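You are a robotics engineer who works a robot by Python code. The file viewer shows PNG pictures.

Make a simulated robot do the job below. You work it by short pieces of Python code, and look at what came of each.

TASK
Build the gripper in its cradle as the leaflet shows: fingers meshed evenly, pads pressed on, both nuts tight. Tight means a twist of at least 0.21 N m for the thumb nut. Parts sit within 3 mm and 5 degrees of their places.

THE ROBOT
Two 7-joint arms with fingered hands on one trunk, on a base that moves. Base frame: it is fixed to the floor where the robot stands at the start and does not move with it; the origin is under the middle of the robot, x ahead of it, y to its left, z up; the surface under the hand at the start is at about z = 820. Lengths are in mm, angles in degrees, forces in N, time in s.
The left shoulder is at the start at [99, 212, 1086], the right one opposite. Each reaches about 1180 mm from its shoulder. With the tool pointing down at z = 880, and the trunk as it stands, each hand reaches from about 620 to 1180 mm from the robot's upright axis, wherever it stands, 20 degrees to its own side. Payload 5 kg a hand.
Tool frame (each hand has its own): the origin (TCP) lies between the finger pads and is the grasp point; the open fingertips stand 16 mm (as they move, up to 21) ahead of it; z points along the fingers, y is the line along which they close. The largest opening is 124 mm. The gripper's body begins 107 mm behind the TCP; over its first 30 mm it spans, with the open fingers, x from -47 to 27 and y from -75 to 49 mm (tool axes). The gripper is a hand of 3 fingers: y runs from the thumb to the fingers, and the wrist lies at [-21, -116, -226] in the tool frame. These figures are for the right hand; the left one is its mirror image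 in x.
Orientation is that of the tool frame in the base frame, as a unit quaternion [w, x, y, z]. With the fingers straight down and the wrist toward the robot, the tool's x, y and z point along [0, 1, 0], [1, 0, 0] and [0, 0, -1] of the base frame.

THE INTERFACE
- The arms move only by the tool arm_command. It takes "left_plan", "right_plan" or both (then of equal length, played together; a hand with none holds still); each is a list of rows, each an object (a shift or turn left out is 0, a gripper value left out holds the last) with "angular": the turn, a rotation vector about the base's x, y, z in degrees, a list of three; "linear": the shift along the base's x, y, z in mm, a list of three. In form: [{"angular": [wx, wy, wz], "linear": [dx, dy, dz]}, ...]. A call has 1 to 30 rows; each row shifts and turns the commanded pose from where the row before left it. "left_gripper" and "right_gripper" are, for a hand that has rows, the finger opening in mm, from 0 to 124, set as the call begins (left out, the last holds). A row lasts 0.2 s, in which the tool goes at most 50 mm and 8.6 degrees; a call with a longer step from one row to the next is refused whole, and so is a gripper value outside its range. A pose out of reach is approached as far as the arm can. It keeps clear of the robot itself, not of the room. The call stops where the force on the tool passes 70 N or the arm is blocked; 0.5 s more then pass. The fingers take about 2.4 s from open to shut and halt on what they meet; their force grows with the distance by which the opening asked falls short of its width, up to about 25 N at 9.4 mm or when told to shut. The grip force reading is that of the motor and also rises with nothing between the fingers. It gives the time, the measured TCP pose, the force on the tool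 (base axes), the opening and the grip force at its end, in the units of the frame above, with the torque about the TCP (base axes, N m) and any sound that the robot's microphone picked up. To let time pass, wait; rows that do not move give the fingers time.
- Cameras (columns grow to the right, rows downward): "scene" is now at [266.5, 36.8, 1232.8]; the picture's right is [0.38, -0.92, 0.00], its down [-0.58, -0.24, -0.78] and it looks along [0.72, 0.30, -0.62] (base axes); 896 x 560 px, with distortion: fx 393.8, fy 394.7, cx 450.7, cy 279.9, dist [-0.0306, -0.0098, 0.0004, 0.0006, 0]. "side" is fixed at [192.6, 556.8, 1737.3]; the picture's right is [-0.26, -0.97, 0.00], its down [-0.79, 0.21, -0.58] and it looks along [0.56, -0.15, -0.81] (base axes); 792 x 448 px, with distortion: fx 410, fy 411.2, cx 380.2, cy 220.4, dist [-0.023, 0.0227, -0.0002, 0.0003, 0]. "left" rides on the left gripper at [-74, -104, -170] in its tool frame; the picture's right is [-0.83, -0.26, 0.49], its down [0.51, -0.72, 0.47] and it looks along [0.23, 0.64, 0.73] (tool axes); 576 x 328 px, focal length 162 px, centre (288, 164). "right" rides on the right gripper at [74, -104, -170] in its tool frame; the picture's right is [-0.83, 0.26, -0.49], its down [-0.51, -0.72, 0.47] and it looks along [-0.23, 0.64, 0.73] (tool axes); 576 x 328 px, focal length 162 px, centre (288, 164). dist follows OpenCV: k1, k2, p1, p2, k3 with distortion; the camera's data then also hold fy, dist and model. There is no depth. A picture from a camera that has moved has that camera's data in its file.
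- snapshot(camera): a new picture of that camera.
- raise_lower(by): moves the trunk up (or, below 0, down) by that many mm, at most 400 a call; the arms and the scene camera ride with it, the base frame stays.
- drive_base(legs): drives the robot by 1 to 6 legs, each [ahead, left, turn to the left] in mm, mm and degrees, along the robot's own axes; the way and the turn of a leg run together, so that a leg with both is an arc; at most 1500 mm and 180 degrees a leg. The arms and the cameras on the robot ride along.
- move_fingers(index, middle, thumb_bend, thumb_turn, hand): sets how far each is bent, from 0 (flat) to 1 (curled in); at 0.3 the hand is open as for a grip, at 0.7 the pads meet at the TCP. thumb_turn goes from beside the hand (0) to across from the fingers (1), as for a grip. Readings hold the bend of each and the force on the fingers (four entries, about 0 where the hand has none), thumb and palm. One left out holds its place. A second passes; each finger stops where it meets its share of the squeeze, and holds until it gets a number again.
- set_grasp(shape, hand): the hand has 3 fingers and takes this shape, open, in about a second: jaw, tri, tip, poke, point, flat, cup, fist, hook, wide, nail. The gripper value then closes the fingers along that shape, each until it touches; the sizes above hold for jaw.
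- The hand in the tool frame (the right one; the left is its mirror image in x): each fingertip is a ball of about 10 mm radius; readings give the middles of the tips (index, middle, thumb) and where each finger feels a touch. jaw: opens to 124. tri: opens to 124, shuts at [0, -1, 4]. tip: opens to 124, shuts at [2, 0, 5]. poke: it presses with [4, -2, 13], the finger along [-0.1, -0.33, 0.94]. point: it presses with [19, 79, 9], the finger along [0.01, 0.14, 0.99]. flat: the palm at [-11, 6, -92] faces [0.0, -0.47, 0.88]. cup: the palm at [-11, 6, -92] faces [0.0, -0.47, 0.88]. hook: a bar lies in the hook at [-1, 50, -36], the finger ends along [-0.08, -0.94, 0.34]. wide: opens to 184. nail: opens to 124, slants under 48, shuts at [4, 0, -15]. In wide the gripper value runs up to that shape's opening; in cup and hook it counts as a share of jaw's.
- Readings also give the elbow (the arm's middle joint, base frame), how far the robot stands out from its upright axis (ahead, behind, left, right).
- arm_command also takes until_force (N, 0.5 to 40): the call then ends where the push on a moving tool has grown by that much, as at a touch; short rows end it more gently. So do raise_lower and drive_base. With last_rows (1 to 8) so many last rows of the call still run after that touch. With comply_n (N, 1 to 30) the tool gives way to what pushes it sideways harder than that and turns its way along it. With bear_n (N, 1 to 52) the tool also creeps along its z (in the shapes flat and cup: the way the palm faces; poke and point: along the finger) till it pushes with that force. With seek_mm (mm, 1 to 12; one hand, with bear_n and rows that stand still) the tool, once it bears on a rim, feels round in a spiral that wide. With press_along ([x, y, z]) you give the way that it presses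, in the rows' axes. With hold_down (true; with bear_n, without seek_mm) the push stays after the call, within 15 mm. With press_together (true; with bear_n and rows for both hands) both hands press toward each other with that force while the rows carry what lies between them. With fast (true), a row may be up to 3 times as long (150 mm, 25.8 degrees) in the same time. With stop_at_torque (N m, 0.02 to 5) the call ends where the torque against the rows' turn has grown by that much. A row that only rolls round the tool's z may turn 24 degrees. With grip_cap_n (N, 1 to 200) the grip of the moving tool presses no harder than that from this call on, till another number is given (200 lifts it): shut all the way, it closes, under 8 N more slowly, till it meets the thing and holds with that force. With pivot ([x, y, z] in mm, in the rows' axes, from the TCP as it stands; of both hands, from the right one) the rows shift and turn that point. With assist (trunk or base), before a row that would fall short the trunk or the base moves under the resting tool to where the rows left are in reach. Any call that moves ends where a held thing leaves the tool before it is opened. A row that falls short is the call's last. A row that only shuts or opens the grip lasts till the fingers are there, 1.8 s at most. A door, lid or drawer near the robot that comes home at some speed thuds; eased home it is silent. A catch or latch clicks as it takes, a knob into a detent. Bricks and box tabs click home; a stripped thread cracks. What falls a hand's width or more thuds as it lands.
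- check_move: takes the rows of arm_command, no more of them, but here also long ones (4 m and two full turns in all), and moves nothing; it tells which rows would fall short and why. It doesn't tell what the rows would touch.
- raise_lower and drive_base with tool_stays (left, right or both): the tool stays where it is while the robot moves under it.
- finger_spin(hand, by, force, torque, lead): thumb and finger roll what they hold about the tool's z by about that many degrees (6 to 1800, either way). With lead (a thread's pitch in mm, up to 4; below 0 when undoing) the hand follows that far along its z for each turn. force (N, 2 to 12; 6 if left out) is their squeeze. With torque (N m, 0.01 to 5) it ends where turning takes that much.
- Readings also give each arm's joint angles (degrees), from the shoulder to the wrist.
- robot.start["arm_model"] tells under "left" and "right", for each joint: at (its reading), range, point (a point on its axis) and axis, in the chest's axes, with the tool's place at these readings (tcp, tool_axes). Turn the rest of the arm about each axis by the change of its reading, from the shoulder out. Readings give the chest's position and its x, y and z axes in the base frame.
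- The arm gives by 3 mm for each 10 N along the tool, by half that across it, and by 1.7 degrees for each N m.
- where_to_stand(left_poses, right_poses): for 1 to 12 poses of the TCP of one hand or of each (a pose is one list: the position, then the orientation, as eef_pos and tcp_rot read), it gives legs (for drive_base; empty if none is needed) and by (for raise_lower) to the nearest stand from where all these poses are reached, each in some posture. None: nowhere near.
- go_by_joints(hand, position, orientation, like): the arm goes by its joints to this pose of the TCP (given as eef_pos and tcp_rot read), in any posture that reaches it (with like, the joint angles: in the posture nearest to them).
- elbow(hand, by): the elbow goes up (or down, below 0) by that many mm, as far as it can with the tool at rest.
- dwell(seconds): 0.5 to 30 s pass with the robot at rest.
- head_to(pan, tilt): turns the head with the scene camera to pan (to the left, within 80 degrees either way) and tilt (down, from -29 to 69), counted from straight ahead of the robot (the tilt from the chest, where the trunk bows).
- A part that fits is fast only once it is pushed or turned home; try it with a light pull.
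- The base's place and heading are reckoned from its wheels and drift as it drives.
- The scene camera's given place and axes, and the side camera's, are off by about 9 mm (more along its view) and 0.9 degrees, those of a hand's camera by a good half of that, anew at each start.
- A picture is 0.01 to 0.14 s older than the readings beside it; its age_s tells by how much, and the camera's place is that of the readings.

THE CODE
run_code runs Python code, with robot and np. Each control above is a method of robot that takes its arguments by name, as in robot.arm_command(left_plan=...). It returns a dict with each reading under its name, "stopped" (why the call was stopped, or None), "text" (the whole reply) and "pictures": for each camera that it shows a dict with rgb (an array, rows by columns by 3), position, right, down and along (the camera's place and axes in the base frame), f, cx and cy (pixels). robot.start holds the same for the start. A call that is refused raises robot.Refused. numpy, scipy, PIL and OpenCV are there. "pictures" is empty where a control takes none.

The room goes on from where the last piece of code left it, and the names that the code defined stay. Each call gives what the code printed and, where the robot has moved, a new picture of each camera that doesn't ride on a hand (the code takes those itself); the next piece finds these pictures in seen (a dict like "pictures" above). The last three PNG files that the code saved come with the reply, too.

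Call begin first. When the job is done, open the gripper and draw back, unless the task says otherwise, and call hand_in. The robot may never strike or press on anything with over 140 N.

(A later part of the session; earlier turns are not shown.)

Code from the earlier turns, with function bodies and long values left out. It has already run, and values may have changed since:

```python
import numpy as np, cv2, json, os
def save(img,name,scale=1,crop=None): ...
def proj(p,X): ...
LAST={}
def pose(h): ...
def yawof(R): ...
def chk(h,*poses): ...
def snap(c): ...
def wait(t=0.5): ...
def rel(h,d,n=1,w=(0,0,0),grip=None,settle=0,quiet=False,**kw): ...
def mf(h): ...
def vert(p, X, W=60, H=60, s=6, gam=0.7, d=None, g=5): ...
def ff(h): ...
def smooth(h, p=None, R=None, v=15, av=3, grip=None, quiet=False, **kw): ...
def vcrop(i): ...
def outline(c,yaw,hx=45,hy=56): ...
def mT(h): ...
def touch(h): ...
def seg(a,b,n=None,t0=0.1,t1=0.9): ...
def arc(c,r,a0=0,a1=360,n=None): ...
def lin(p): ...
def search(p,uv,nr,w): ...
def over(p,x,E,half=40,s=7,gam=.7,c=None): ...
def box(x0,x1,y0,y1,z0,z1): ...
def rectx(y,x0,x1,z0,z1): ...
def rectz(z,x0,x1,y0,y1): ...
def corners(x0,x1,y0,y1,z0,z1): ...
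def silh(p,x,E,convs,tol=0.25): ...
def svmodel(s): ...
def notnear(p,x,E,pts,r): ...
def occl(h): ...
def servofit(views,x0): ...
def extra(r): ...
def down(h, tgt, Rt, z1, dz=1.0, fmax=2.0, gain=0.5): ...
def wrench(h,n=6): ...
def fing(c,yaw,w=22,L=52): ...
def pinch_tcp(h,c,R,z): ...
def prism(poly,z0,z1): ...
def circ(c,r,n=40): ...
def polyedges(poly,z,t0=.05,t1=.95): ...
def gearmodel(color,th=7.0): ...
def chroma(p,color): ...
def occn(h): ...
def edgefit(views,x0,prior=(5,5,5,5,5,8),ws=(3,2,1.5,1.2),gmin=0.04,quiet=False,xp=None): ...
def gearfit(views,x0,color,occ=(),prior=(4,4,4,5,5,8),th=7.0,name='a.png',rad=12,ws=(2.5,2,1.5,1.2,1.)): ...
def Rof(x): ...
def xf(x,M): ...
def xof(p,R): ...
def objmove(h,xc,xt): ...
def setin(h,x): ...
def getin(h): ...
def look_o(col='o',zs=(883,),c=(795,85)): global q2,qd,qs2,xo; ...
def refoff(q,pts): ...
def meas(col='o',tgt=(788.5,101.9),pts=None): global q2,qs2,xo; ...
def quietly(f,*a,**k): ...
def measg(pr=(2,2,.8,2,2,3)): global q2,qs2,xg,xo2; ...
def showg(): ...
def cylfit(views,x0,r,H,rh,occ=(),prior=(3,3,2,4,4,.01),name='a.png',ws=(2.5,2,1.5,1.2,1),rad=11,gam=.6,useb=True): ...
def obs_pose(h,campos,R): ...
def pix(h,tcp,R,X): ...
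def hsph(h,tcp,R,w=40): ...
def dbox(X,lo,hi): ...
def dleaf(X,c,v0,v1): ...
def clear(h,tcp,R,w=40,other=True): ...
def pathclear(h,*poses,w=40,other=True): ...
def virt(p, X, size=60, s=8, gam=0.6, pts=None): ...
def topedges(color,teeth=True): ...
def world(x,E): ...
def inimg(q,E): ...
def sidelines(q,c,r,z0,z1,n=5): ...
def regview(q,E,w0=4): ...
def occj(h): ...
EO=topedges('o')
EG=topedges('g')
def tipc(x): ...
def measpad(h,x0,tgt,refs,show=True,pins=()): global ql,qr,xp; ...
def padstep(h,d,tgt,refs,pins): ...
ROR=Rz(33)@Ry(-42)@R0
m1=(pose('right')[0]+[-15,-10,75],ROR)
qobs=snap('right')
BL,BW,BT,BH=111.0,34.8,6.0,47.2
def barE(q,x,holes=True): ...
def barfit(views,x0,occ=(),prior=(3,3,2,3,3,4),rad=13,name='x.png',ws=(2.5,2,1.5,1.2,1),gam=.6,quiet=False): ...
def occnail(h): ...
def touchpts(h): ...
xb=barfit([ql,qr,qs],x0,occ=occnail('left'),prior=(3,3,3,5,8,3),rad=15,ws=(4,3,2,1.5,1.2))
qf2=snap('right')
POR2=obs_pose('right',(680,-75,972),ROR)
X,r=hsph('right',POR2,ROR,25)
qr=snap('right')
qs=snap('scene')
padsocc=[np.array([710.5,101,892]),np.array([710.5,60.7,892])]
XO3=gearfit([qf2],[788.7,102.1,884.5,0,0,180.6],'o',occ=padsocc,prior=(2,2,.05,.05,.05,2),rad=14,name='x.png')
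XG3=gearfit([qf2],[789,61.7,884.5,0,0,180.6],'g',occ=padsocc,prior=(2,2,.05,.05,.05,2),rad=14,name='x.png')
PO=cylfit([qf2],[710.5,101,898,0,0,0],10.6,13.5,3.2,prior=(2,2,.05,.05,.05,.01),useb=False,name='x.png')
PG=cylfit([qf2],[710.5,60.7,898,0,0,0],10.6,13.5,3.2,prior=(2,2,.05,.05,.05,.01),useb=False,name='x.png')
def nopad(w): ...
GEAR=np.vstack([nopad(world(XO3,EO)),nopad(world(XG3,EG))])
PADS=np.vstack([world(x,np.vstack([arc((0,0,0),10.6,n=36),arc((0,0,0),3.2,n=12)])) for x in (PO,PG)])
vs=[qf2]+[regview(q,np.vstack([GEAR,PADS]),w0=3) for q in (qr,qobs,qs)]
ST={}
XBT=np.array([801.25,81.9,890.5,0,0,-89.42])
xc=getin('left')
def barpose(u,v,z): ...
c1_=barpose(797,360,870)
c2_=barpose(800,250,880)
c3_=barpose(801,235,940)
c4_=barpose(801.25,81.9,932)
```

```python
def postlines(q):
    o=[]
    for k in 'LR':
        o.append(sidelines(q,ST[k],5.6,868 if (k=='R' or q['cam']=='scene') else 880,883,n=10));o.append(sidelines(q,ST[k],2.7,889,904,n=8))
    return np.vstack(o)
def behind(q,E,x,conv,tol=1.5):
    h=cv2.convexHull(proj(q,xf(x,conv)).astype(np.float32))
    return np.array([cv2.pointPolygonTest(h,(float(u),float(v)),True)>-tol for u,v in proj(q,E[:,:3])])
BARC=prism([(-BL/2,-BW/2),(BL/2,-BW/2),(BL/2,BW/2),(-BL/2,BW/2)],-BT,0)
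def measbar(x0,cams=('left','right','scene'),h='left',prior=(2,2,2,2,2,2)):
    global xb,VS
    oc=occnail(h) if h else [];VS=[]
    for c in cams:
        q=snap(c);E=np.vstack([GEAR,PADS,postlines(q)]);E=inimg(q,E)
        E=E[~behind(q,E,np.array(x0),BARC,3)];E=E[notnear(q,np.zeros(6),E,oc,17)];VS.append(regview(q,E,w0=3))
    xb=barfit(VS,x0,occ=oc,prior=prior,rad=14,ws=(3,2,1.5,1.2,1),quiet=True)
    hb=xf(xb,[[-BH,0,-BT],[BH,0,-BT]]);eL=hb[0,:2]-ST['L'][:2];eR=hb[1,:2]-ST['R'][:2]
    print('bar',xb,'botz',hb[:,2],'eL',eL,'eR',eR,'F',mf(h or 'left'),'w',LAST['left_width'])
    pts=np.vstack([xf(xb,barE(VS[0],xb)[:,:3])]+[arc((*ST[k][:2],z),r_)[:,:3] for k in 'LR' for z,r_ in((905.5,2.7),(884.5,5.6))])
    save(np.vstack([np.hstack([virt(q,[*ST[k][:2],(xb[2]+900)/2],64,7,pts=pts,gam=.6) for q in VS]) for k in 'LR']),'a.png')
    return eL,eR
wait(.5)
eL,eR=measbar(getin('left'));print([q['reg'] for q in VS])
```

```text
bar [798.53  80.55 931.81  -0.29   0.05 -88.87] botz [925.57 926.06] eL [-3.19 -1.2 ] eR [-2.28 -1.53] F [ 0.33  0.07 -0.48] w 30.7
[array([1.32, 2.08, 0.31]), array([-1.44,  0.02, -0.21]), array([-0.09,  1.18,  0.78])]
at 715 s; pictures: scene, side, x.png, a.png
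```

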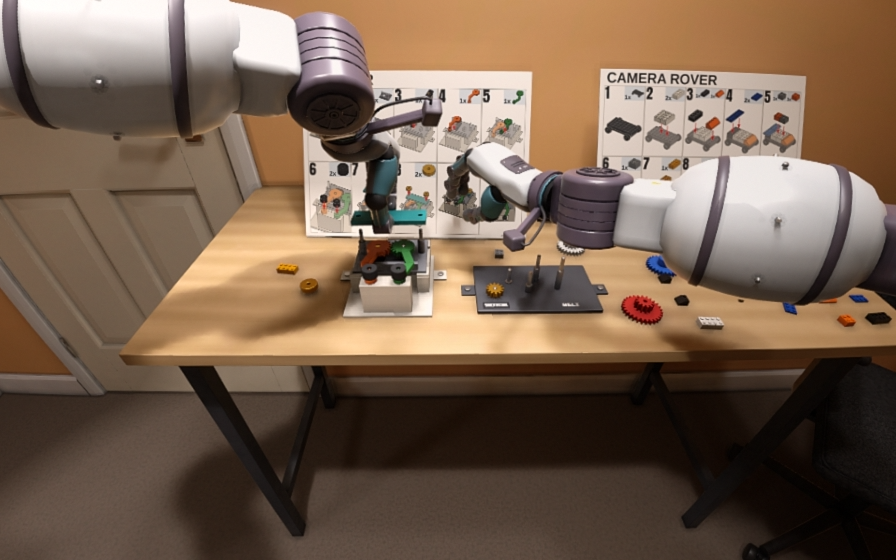

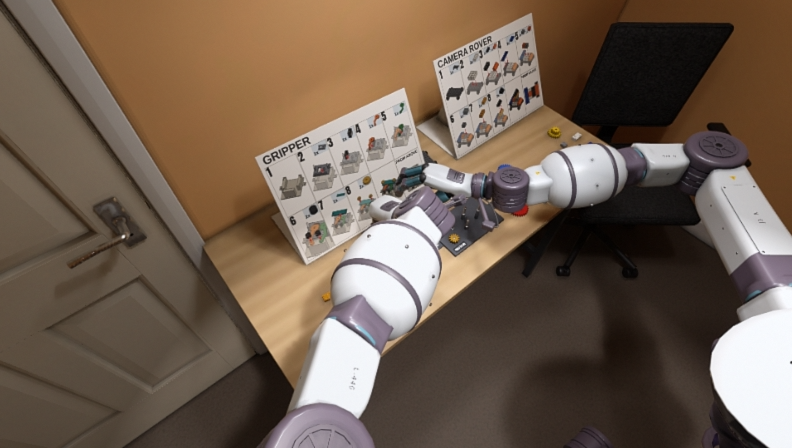

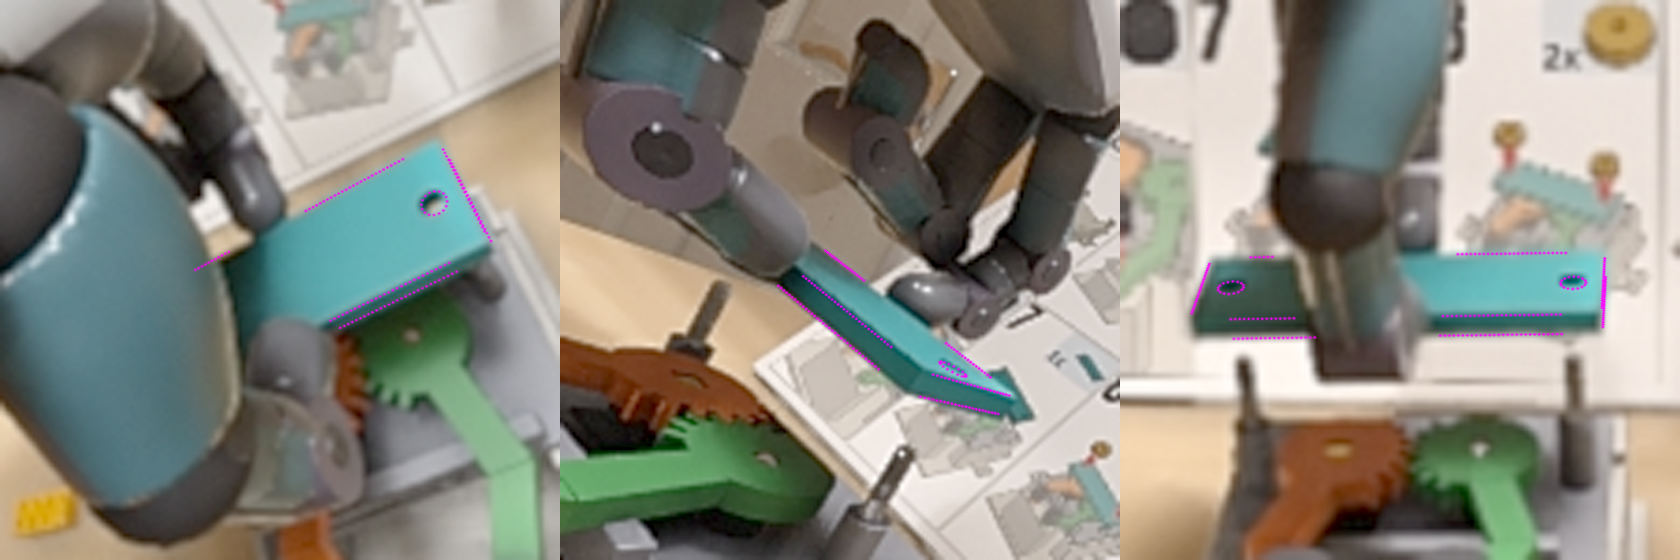

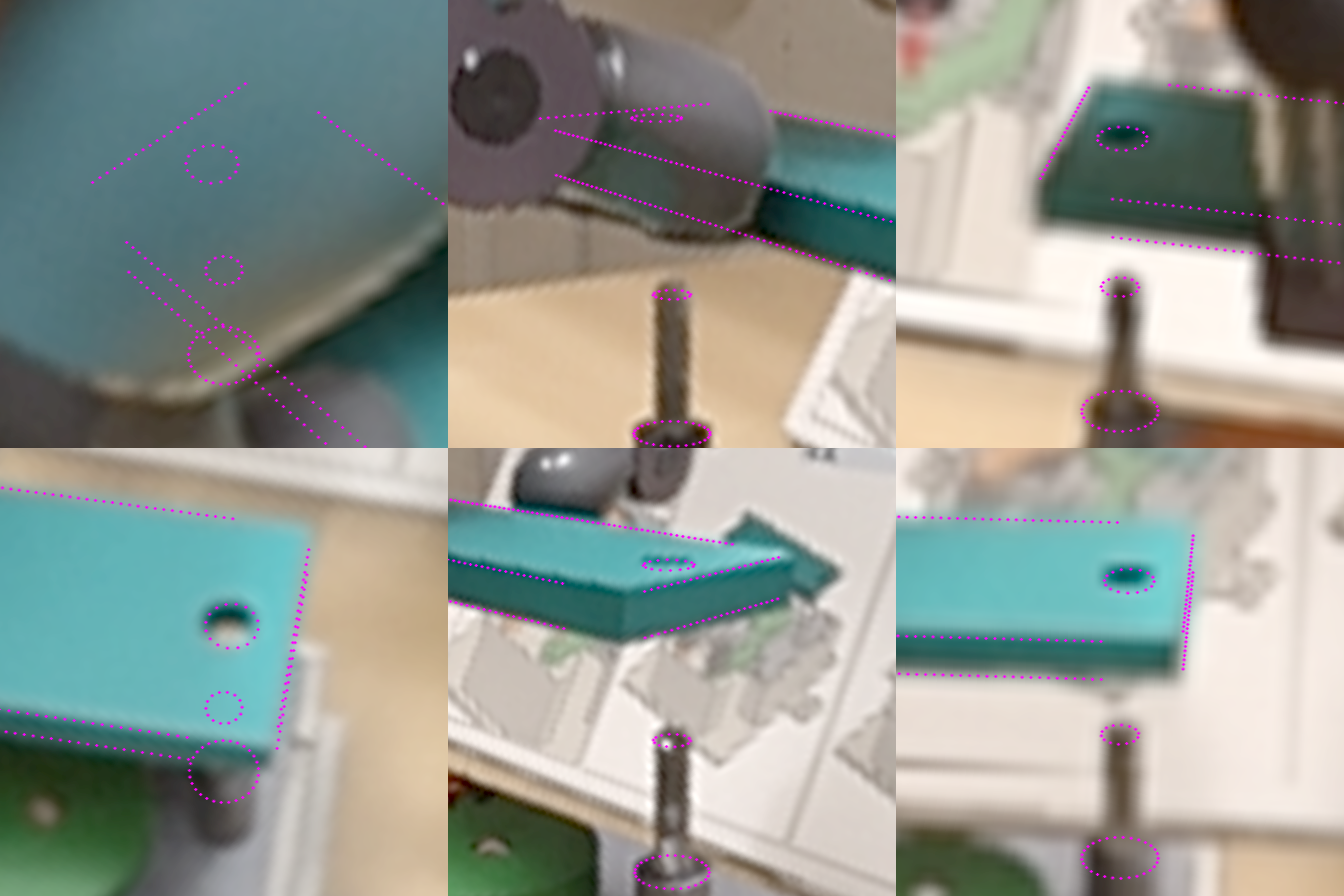

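```python
def barstep(dz,g=.8,lim=3,ga=.6):
    global eL,eR
    e=(eL+eR)/2;p0,Ra=pose('left')
    wz=np.clip((XBT[5]-xb[5])*ga,-1,1)
    rel('left',[np.clip(-e[0]*g,-lim,lim),np.clip(-e[1]*g,-lim,lim),dz],max(1,int(abs(dz)/3)),w=(0,0,wz),settle=4,quiet=True)
    x0=xb.copy();x0[:3]+=pose('left')[0]-p0;x0[5]+=wz
    eL,eR=measbar(x0)
for dz in (-8,-5,-2): barstep(dz)
```

```text
bar [800.47  81.67 923.93  -0.38   0.39 -89.57] botz [917.63 918.24] eL [-0.71 -0.08] eR [-0.95 -0.43] F [-0.12 -0.12 -0.51] w 30.7
bar [801.79  81.4  918.74  -0.42   0.56 -89.39] botz [912.4  913.08] eL [ 0.46 -0.35] eR [ 0.51 -0.7 ] F [ 0.06  0.24 -0.24] w 30.7
bar [800.91  81.53 916.21  -0.39   0.47 -89.5 ] botz [909.89 910.53] eL [-0.33 -0.22] eR [-0.46 -0.57] F [ 0.13  0.05 -0.14] w 30.7
at 719 s; pictures: scene, side, x.png, a.png
```

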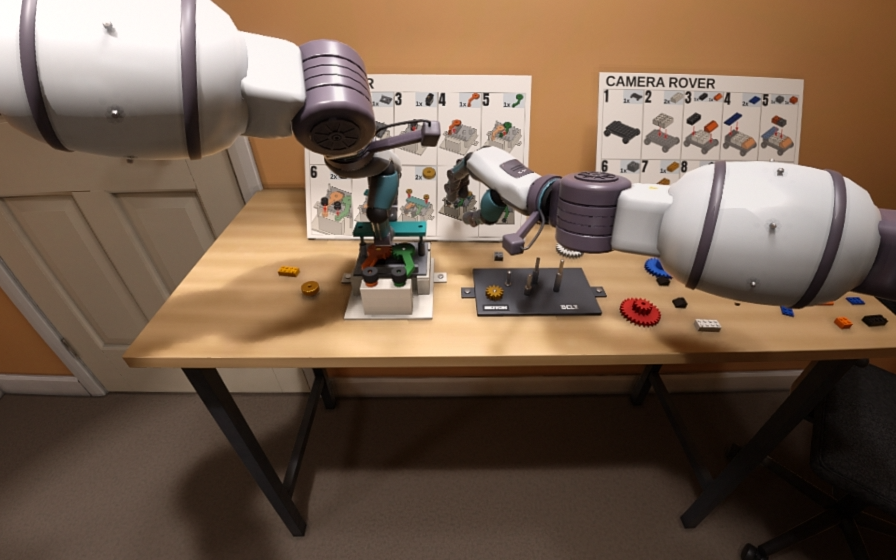

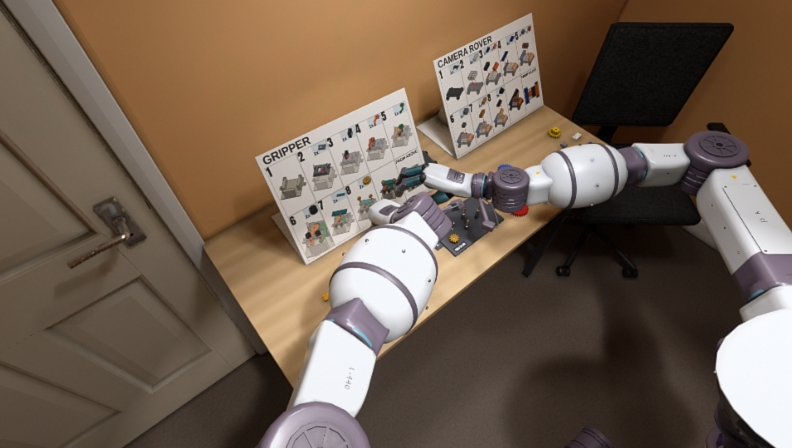

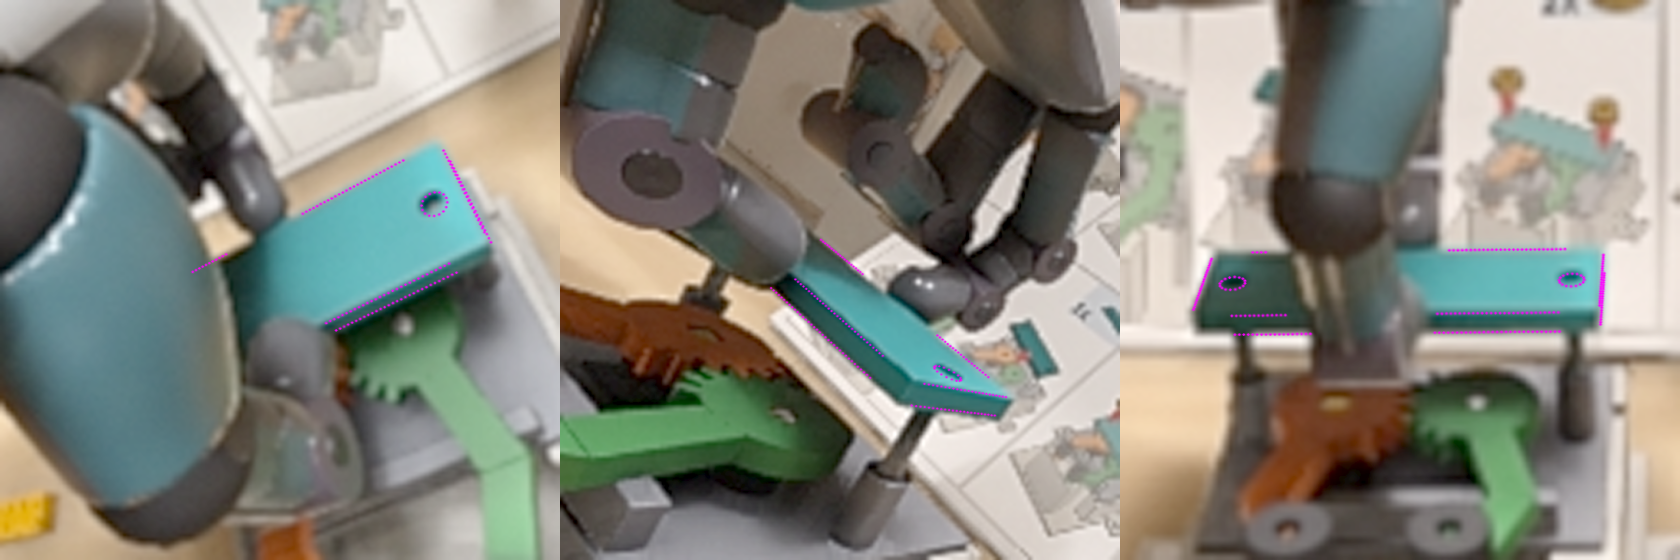

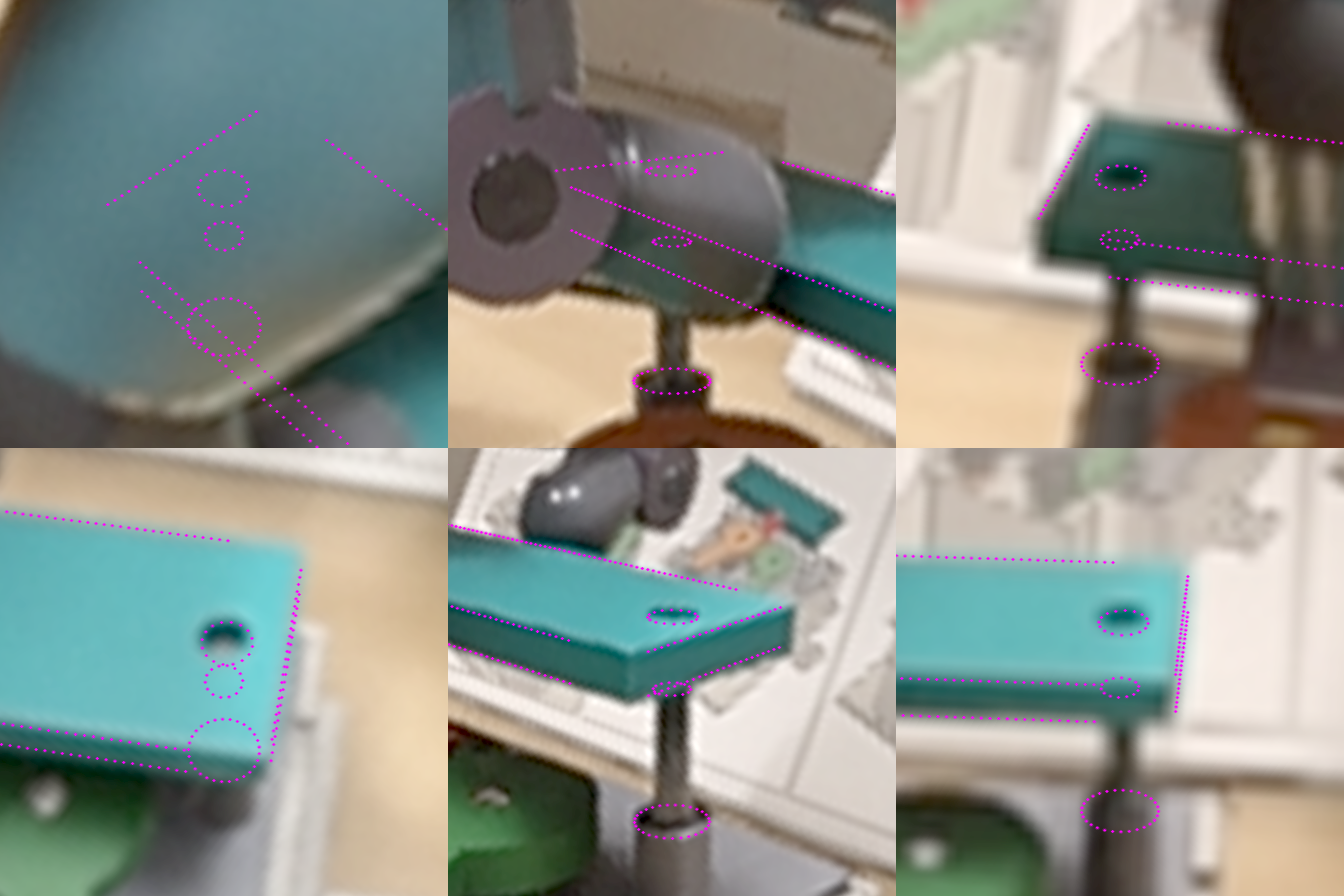

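```python
for i in range(8):
    barstep(-1.3,g=.5,lim=.6,ga=.3);f=mf('left')
    if f[2]>1.0 or np.hypot(f[0],f[1])>3 or abs(xb[3]+.4)>2.0 or abs(xb[4]-.4)>3 or abs(LAST['left_width']-30.7)>1.2: print('halt');break
```

```text
bar [800.61  82.37 915.37  -0.36   0.89 -89.26] botz [909.09 909.66] eL [-0.87  0.62] eR [-0.61  0.28] F [-0.04  0.1  -0.41] w 30.7
bar [800.88  82.05 914.55  -0.54   2.83 -88.3 ] botz [908.18 908.93] eL [-1.6   0.27] eR [ 0.25 -0.04] F [ 0.03  0.08 -0.3 ] w 29.1
halt
at 721 s; pictures: scene, side, x.png, a.png
```

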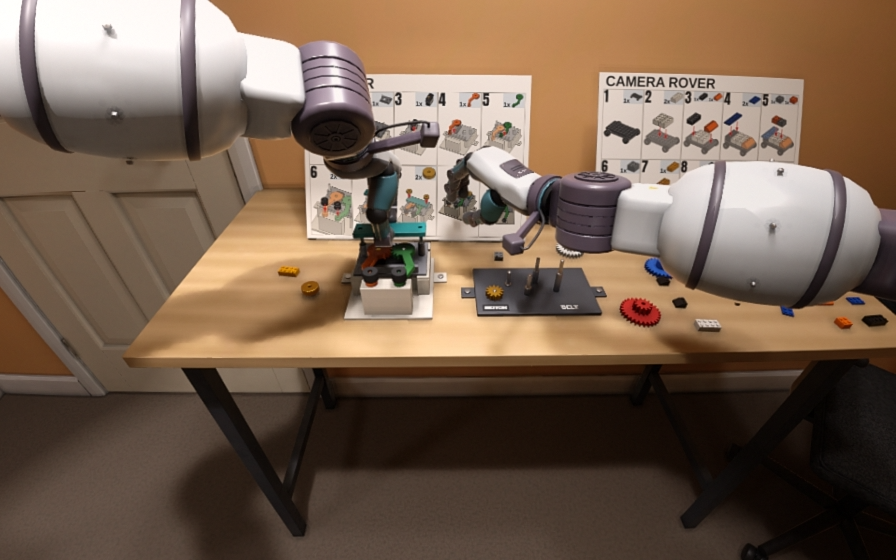

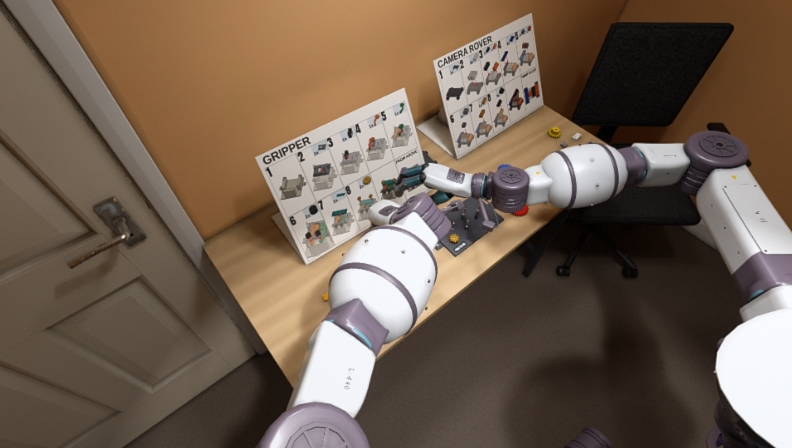

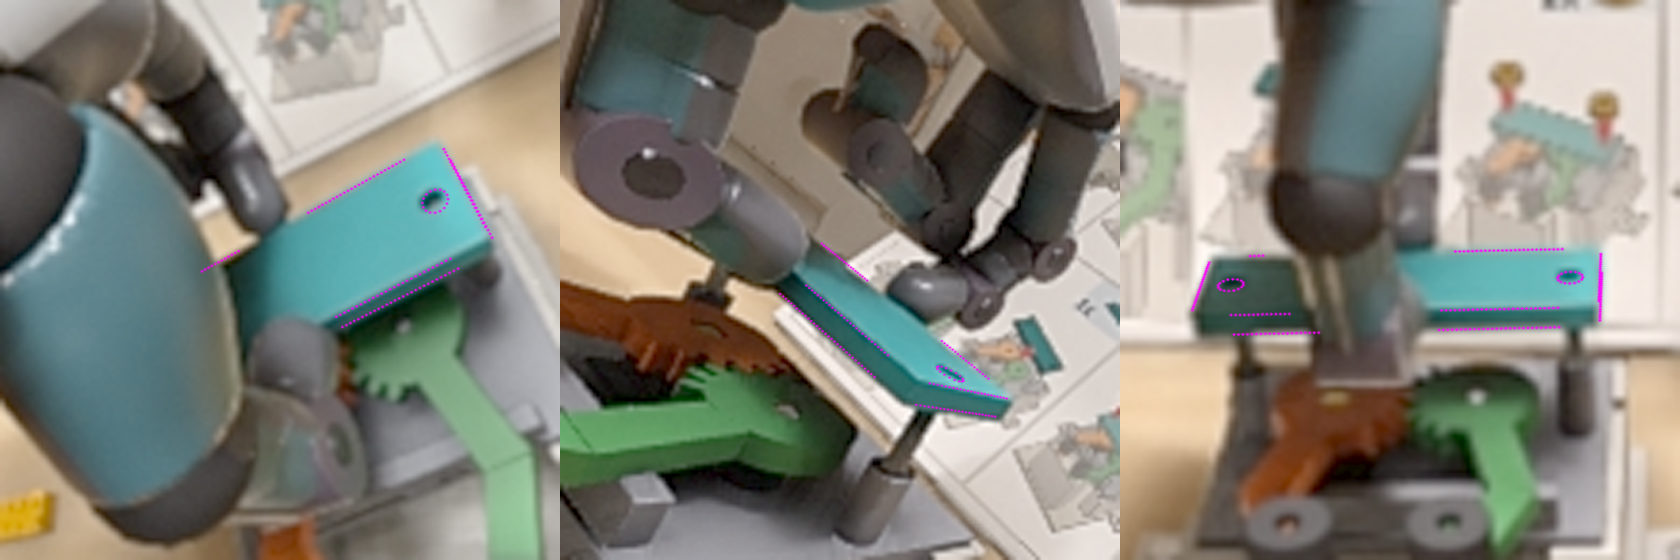

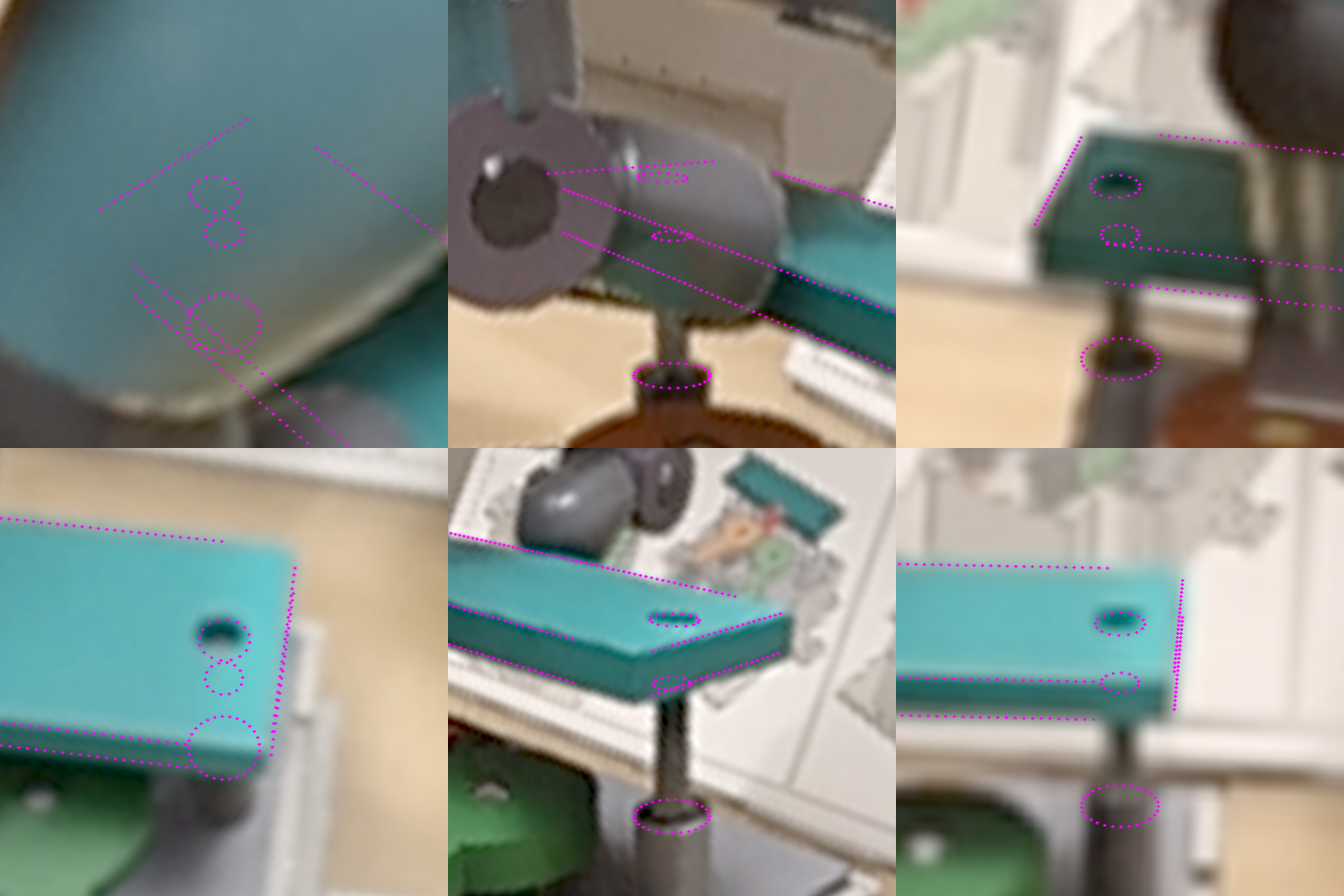

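```python
print(touch('left'),ff('left'))
barstep(-0.5,g=.8,lim=.8,ga=.9)
for i in range(7):
    barstep(-1.3,g=.5,lim=.6,ga=.5);f=mf('left');print('  ',ff('left'),touch('left'))
    if f[2]>1.0 or np.hypot(f[0],f[1])>3 or abs(xb[3]+.4)>2.0 or abs(xb[4]-2.8)>3.5 or LAST['left_width']<27.5: print('halt');break
```

```text
left_touch: [[-3.8, 18.1, -9.6], -, [-1.2, -17.0, -9.8]] [4.2 0.  0.  0.1 4.2 0. ]
bar [800.78  80.8  913.37  -0.7    2.81 -88.99] botz [906.84 907.91] eL [-1.12 -0.99] eR [-0.42 -1.32] F [-0.07  0.15 -0.46] w 29.1
bar [801.8   81.83 912.27  -0.71   3.02 -89.  ] botz [905.74 906.82] eL [-0.11  0.04] eR [ 0.58 -0.3 ] F [-0.33 -0.08 -0.31] w 29.1
   [4.  0.  0.1 0.  4.6 0.1] left_touch: [[-3.8, 18.6, -9.7], -, [-0.6, -18.1, -9.6]]
bar [801.15  81.81 911.13   0.02   1.58 -89.54] botz [905.16 905.11] eL [-0.17  0.1 ] eR [-0.37 -0.25] F [-0.46 -0.3  -0.22] w 29.2
   [4.5 0.  0.  0.1 5.3 0. ] left_touch: [[-3.9, 18.1, -11.5], -, [-1.0, -18.3, -10.4]]
bar [800.75  80.81 909.81   1.23   0.45 -89.42] botz [904.83 902.79] eL [-0.55 -0.78] eR [-0.55 -1.11] F [-0.5  -0.03 -0.13] w 29.2
   [4.4 0.  0.  0.1 5.1 0. ] left_touch: [[-4.3, 17.8, -10.8], -, [-0.2, -17.9, -9.9]]
bar [801.03  80.69 908.93   2.46   0.39 -89.38] botz [904.96 900.91] eL [-0.3 -0.8] eR [-0.24 -1.06] F [-1.48  0.07 -0.41] w 29.2
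   [4.  0.  0.  0.  5.5 0.1] left_touch: [[-4.1, 17.8, -10.8], -, [-1.4, -18.1, -10.8]]
halt
at 727 s; pictures: scene, side, x.png, a.png
```

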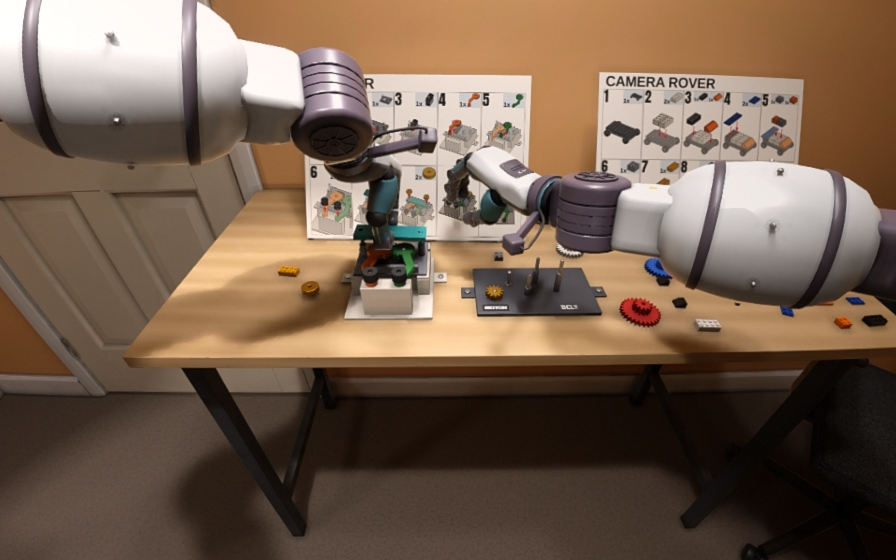

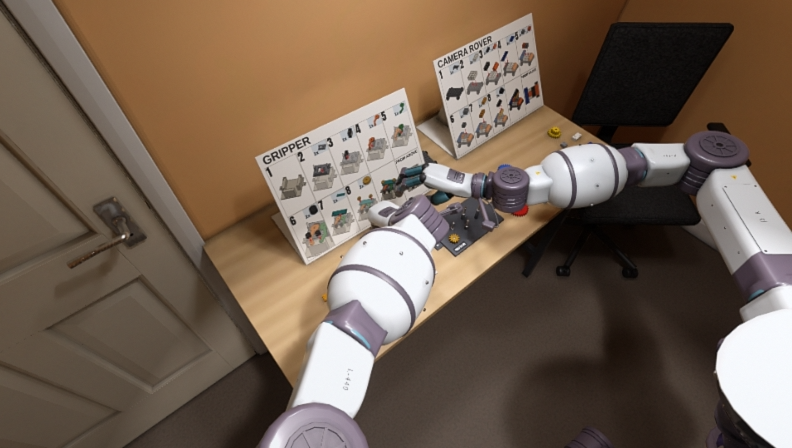

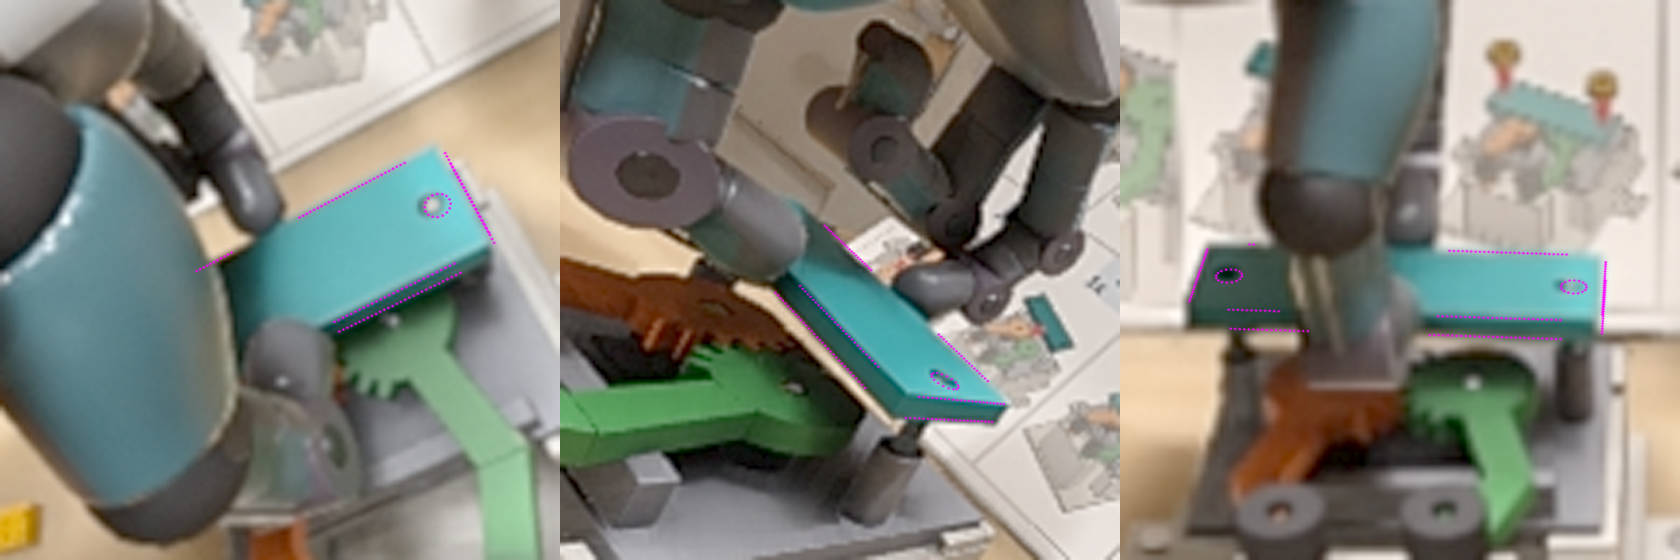

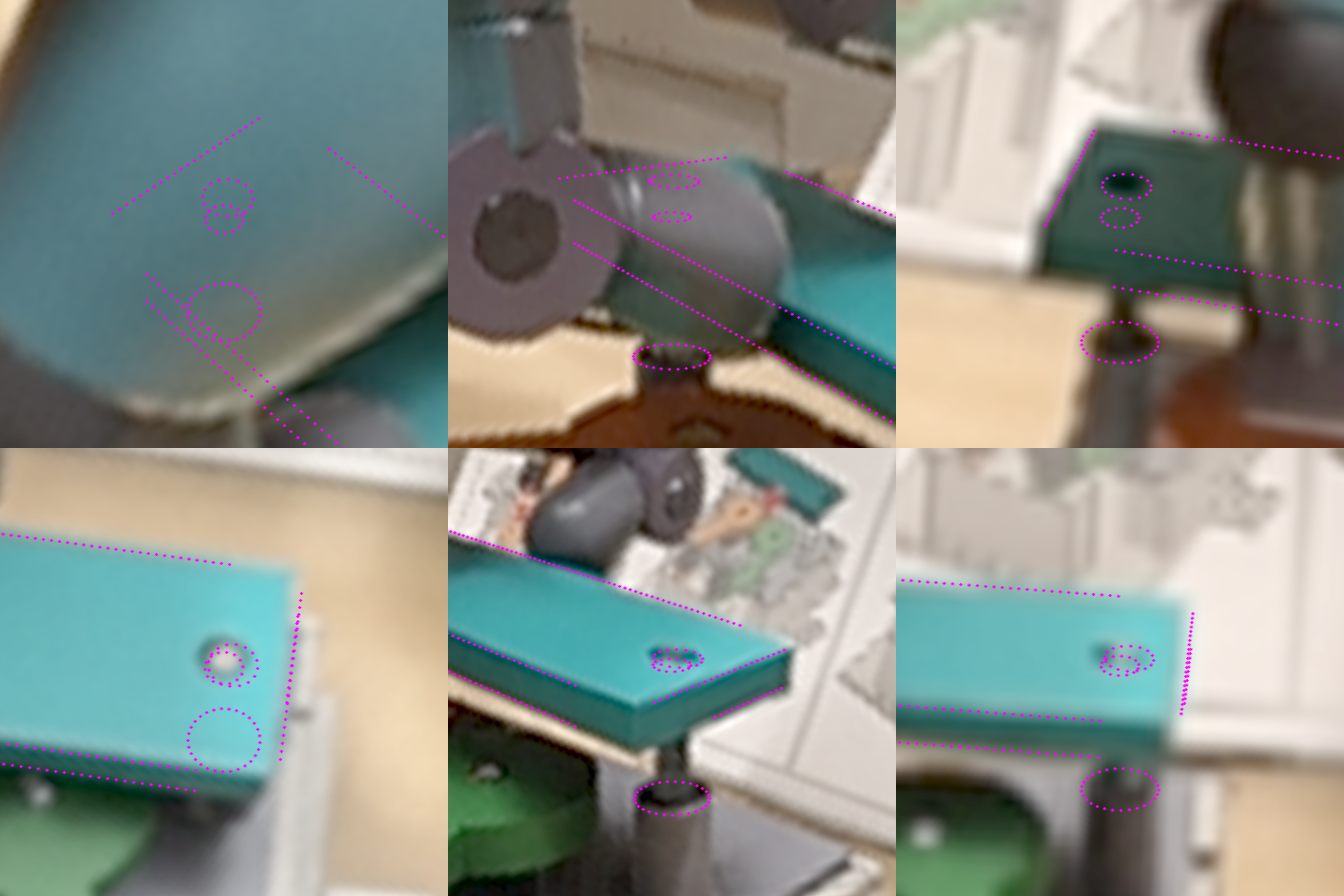

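```python
BH=47.0
def barmove(d,w=(0,0,0)):
    global eL,eR
    p0=pose('left')[0];rel('left',d,1,w=w,settle=4,quiet=True);x0=xb.copy();x0[:3]+=pose('left')[0]-p0
    eL,eR=measbar(x0);print('  ',ff('left'),touch('left'),mT('left'))
barmove([-1.0,0.3,0])
barmove([0,0,-0.5],w=(-1.5,0,0))
```

```text
bar [800.42  82.19 908.67   1.64   0.57 -89.99] botz [904.02 901.33] eL [-0.42  0.43] eR [-1.36  0.52] F [-0.46 -0.63 -0.4 ] w 29.2
   [4. 0. 0. 0. 4. 0.] left_touch: [[-3.7, 18.0, -11.4], -, [-1.5, -17.5, -10.8]] [ 0.01 -0.03  0.02]
bar [800.34  81.96 906.38   0.09  -4.27 -89.72] botz [900.46 900.34] eL [-0.21  0.06] eR [-0.72  0.11] F [-0.   -0.37 -0.63] w 29.4
   [4.1 0.  0.  0.  4.2 0. ] left_touch: [[-2.7, 16.7, -10.3], -, [2.2, -19.0, -7.1]] [0.   0.   0.01]
at 729 s; pictures: scene, side, x.png, a.png
```

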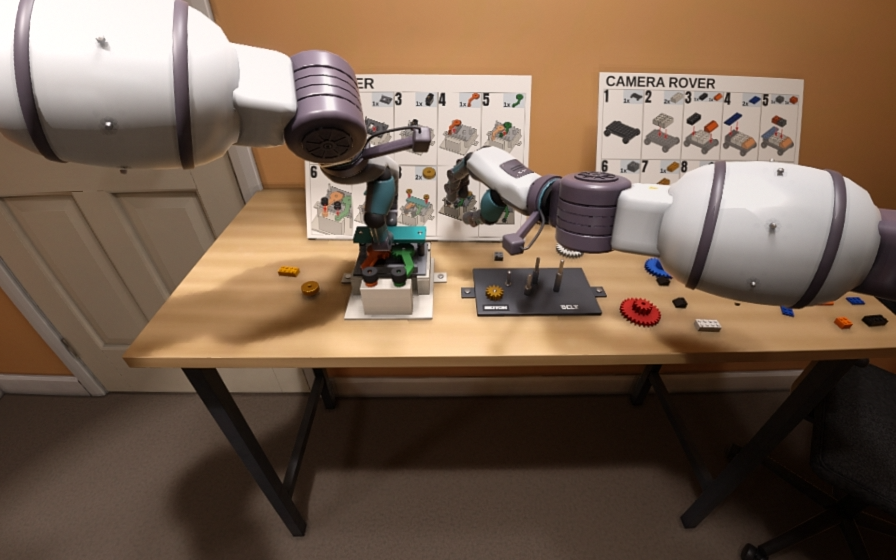

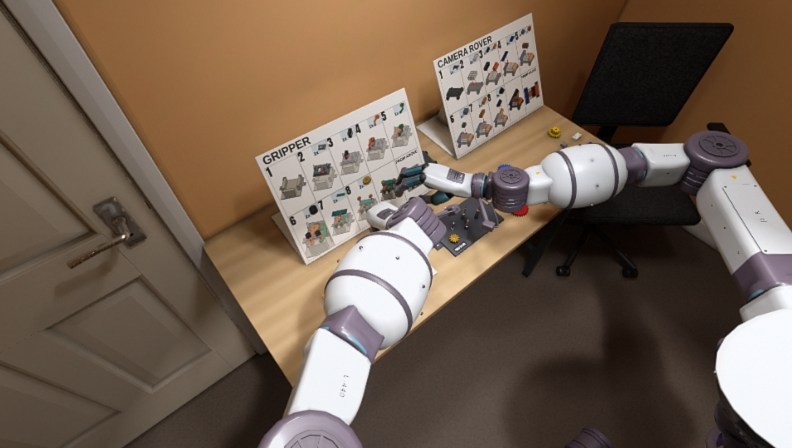

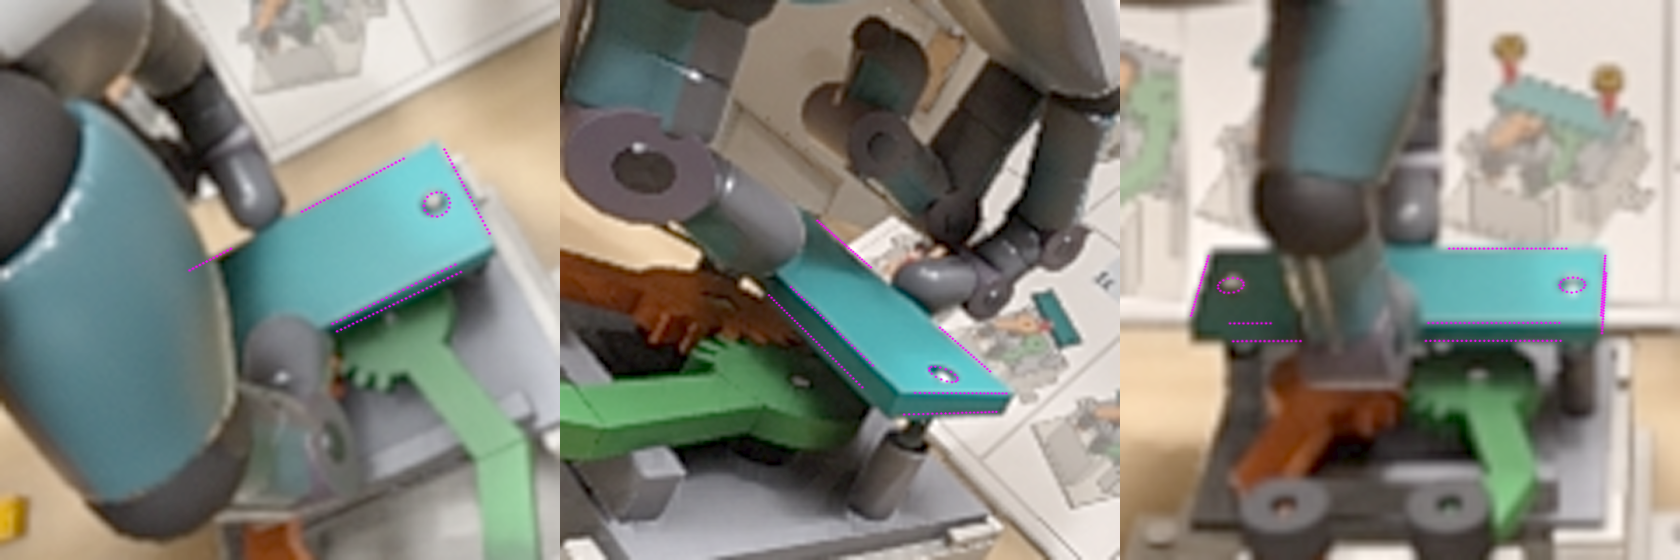

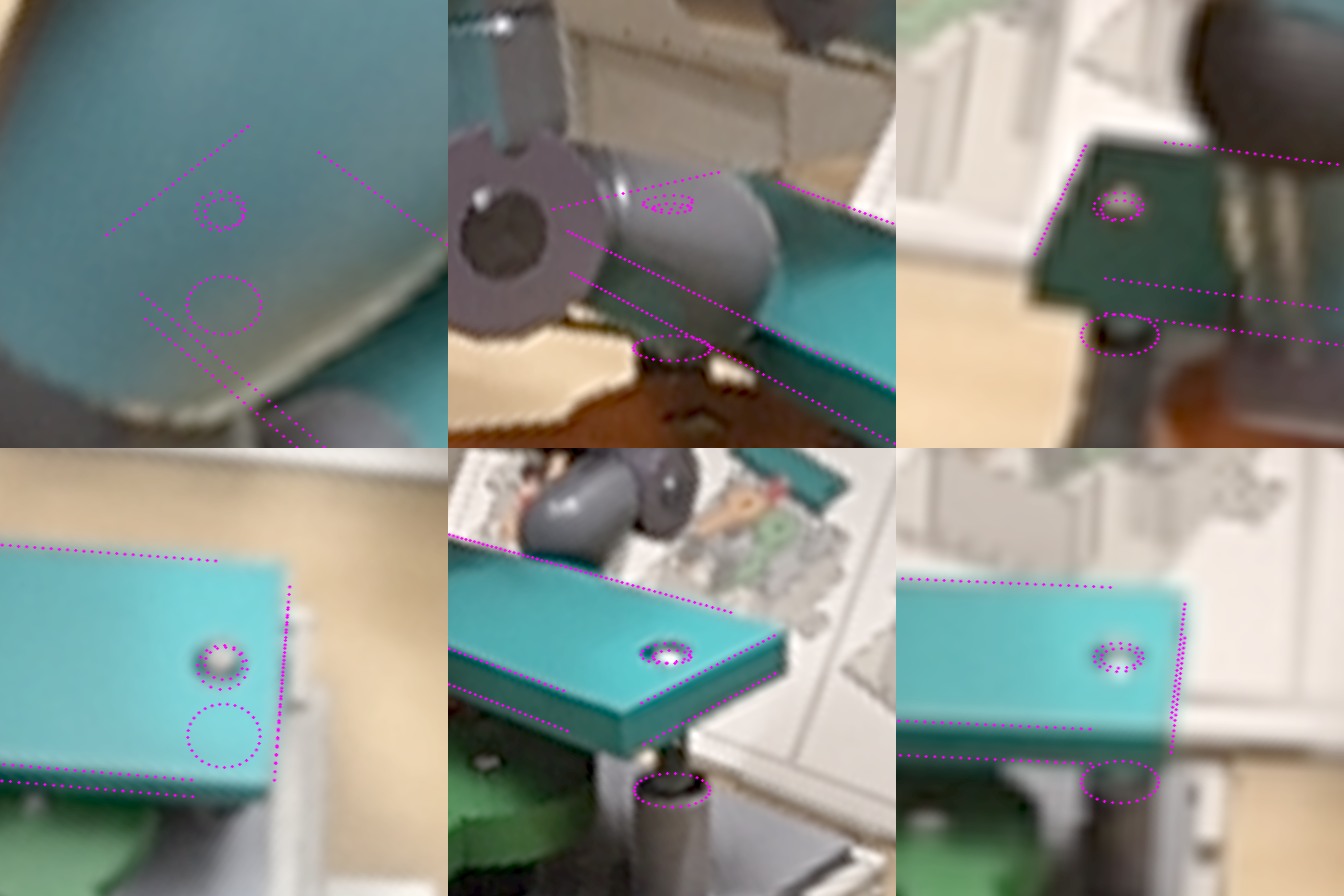

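```python
for i in range(12):
    e=(eL+eR)/2+[0.4,-0.2];f=mf('left');df=ff('left')[0]-ff('left')[4]
    du=np.clip(-e[0]*.4+df*.4,-.7,.7);dv=np.clip(-e[1]*.4,-.5,.5)
    barmove([du,dv,-1.6],w=(np.clip(-xb[3]*.5,-1,1),0,0));f=mf('left')
    if f[2]>0.8 or np.hypot(f[0],f[1])>3 or abs(xb[3])>3.0 or xb[2]<891.8 or LAST['left_width']<26: print('halt');break
```

```text
bar [800.04  81.58 905.27  -0.06  -4.38 -89.96] botz [899.23 899.34] eL [-0.31 -0.33] eR [-1.2  -0.29] F [ 0.11 -0.05 -0.55] w 29.4
   [3.9 0.1 0.  0.  4.2 0. ] left_touch: [[-2.5, 16.5, -9.7], -, [2.0, -19.1, -7.0]] [ 0.01 -0.01  0.02]
bar [800.6   81.73 902.79   1.25  -4.83 -89.94] botz [897.83 895.79] eL [ 0.27 -0.06] eR [-0.58  0.01] F [-0.04 -0.25 -0.46] w 29.4
   [3.7 0.1 0.1 0.  4.  0. ] left_touch: [[-3.0, 17.4, -10.1], -, [2.1, -18.8, -6.0]] [-0.03  0.   -0.03]
bar [800.87  81.6  901.14   0.59  -5.03 -88.74] botz [895.56 894.77] eL [-0.41 -0.26] eR [ 0.69 -0.19] F [-0.2  -0.36 -0.41] w 29.3
   [3.8 0.  0.  0.1 4.1 0.1] left_touch: [[-3.1, 16.6, -10.4], -, [1.2, -18.7, -5.8]] [ 0.03 -0.    0.02]
bar [800.66  81.8  899.66   0.21  -5.17 -88.84] botz [893.77 893.6 ] eL [-0.53 -0.09] eR [ 0.41 -0.03] F [-0.12 -0.43 -0.7 ] w 29.3
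   [4.  0.1 0.  0.  4.2 0.1] left_touch: [[-2.9, 17.6, -10.5], -, [2.6, -19.5, -6.3]] [-0.   -0.01 -0.03]
bar [801.08  82.1  897.81   0.13  -5.6  -88.83] botz [891.85 891.82] eL [-0.07  0.2 ] eR [0.88 0.26] F [ 0.37 -0.02 -0.22] w 29.3
   [3.9 0.  0.1 0.  4.3 0.1] left_touch: [[-3.7, 17.5, -10.1], -, [2.6, -18.9, -6.0]] [-0.   -0.01  0.01]
bar [800.2   82.11 895.63  -0.02  -5.68 -89.08] botz [889.57 889.75] eL [-0.74  0.2 ] eR [-0.19  0.25] F [ 0.39  0.26 -0.36] w 29.3
   [4.1 0.1 0.1 0.1 4.2 0. ] left_touch: [[-2.7, 17.1, -9.8], -, [2.3, -19.0, -6.7]] [-0.01  0.02  0.02]
bar [799.91  81.95 894.65   0.05  -5.43 -89.39] botz [888.67 888.68] eL [-0.8   0.05] eR [-0.76  0.1 ] F [ 0.19  0.05 -0.13] w 29.3
   [4.1 0.  0.  0.  4.2 0. ] left_touch: [[-2.1, 16.8, -10.4], -, [2.1, -18.3, -5.1]] [-0.04 -0.02  0.02]
bar [799.82  81.98 893.45  -0.22  -5.69 -89.3 ] botz [887.25 887.72] eL [-0.93  0.05] eR [-0.74  0.1 ] F [-0.12  0.31  0.25] w 29.3
   [4.3 0.  0.  0.1 4.3 0.1] left_touch: [[-2.2, 17.0, -10.3], -, [1.7, -18.2, -5.7]] [ 0.01 -0.   -0.01]
bar [801.06  81.98 893.17  -0.06  -5.39 -89.2 ] botz [887.09 887.31] eL [0.2  0.07] eR [0.55 0.12] F [-0.24  0.05  2.88] w 29.1
   [5. 0. 0. 0. 6. 0.] left_touch: [[-2.3, 16.9, -10.2], -, [0.5, -18.6, -6.5]] [-0.04 -0.03 -0.01]
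halt
at 739 s; pictures: scene, side, x.png, a.png
```

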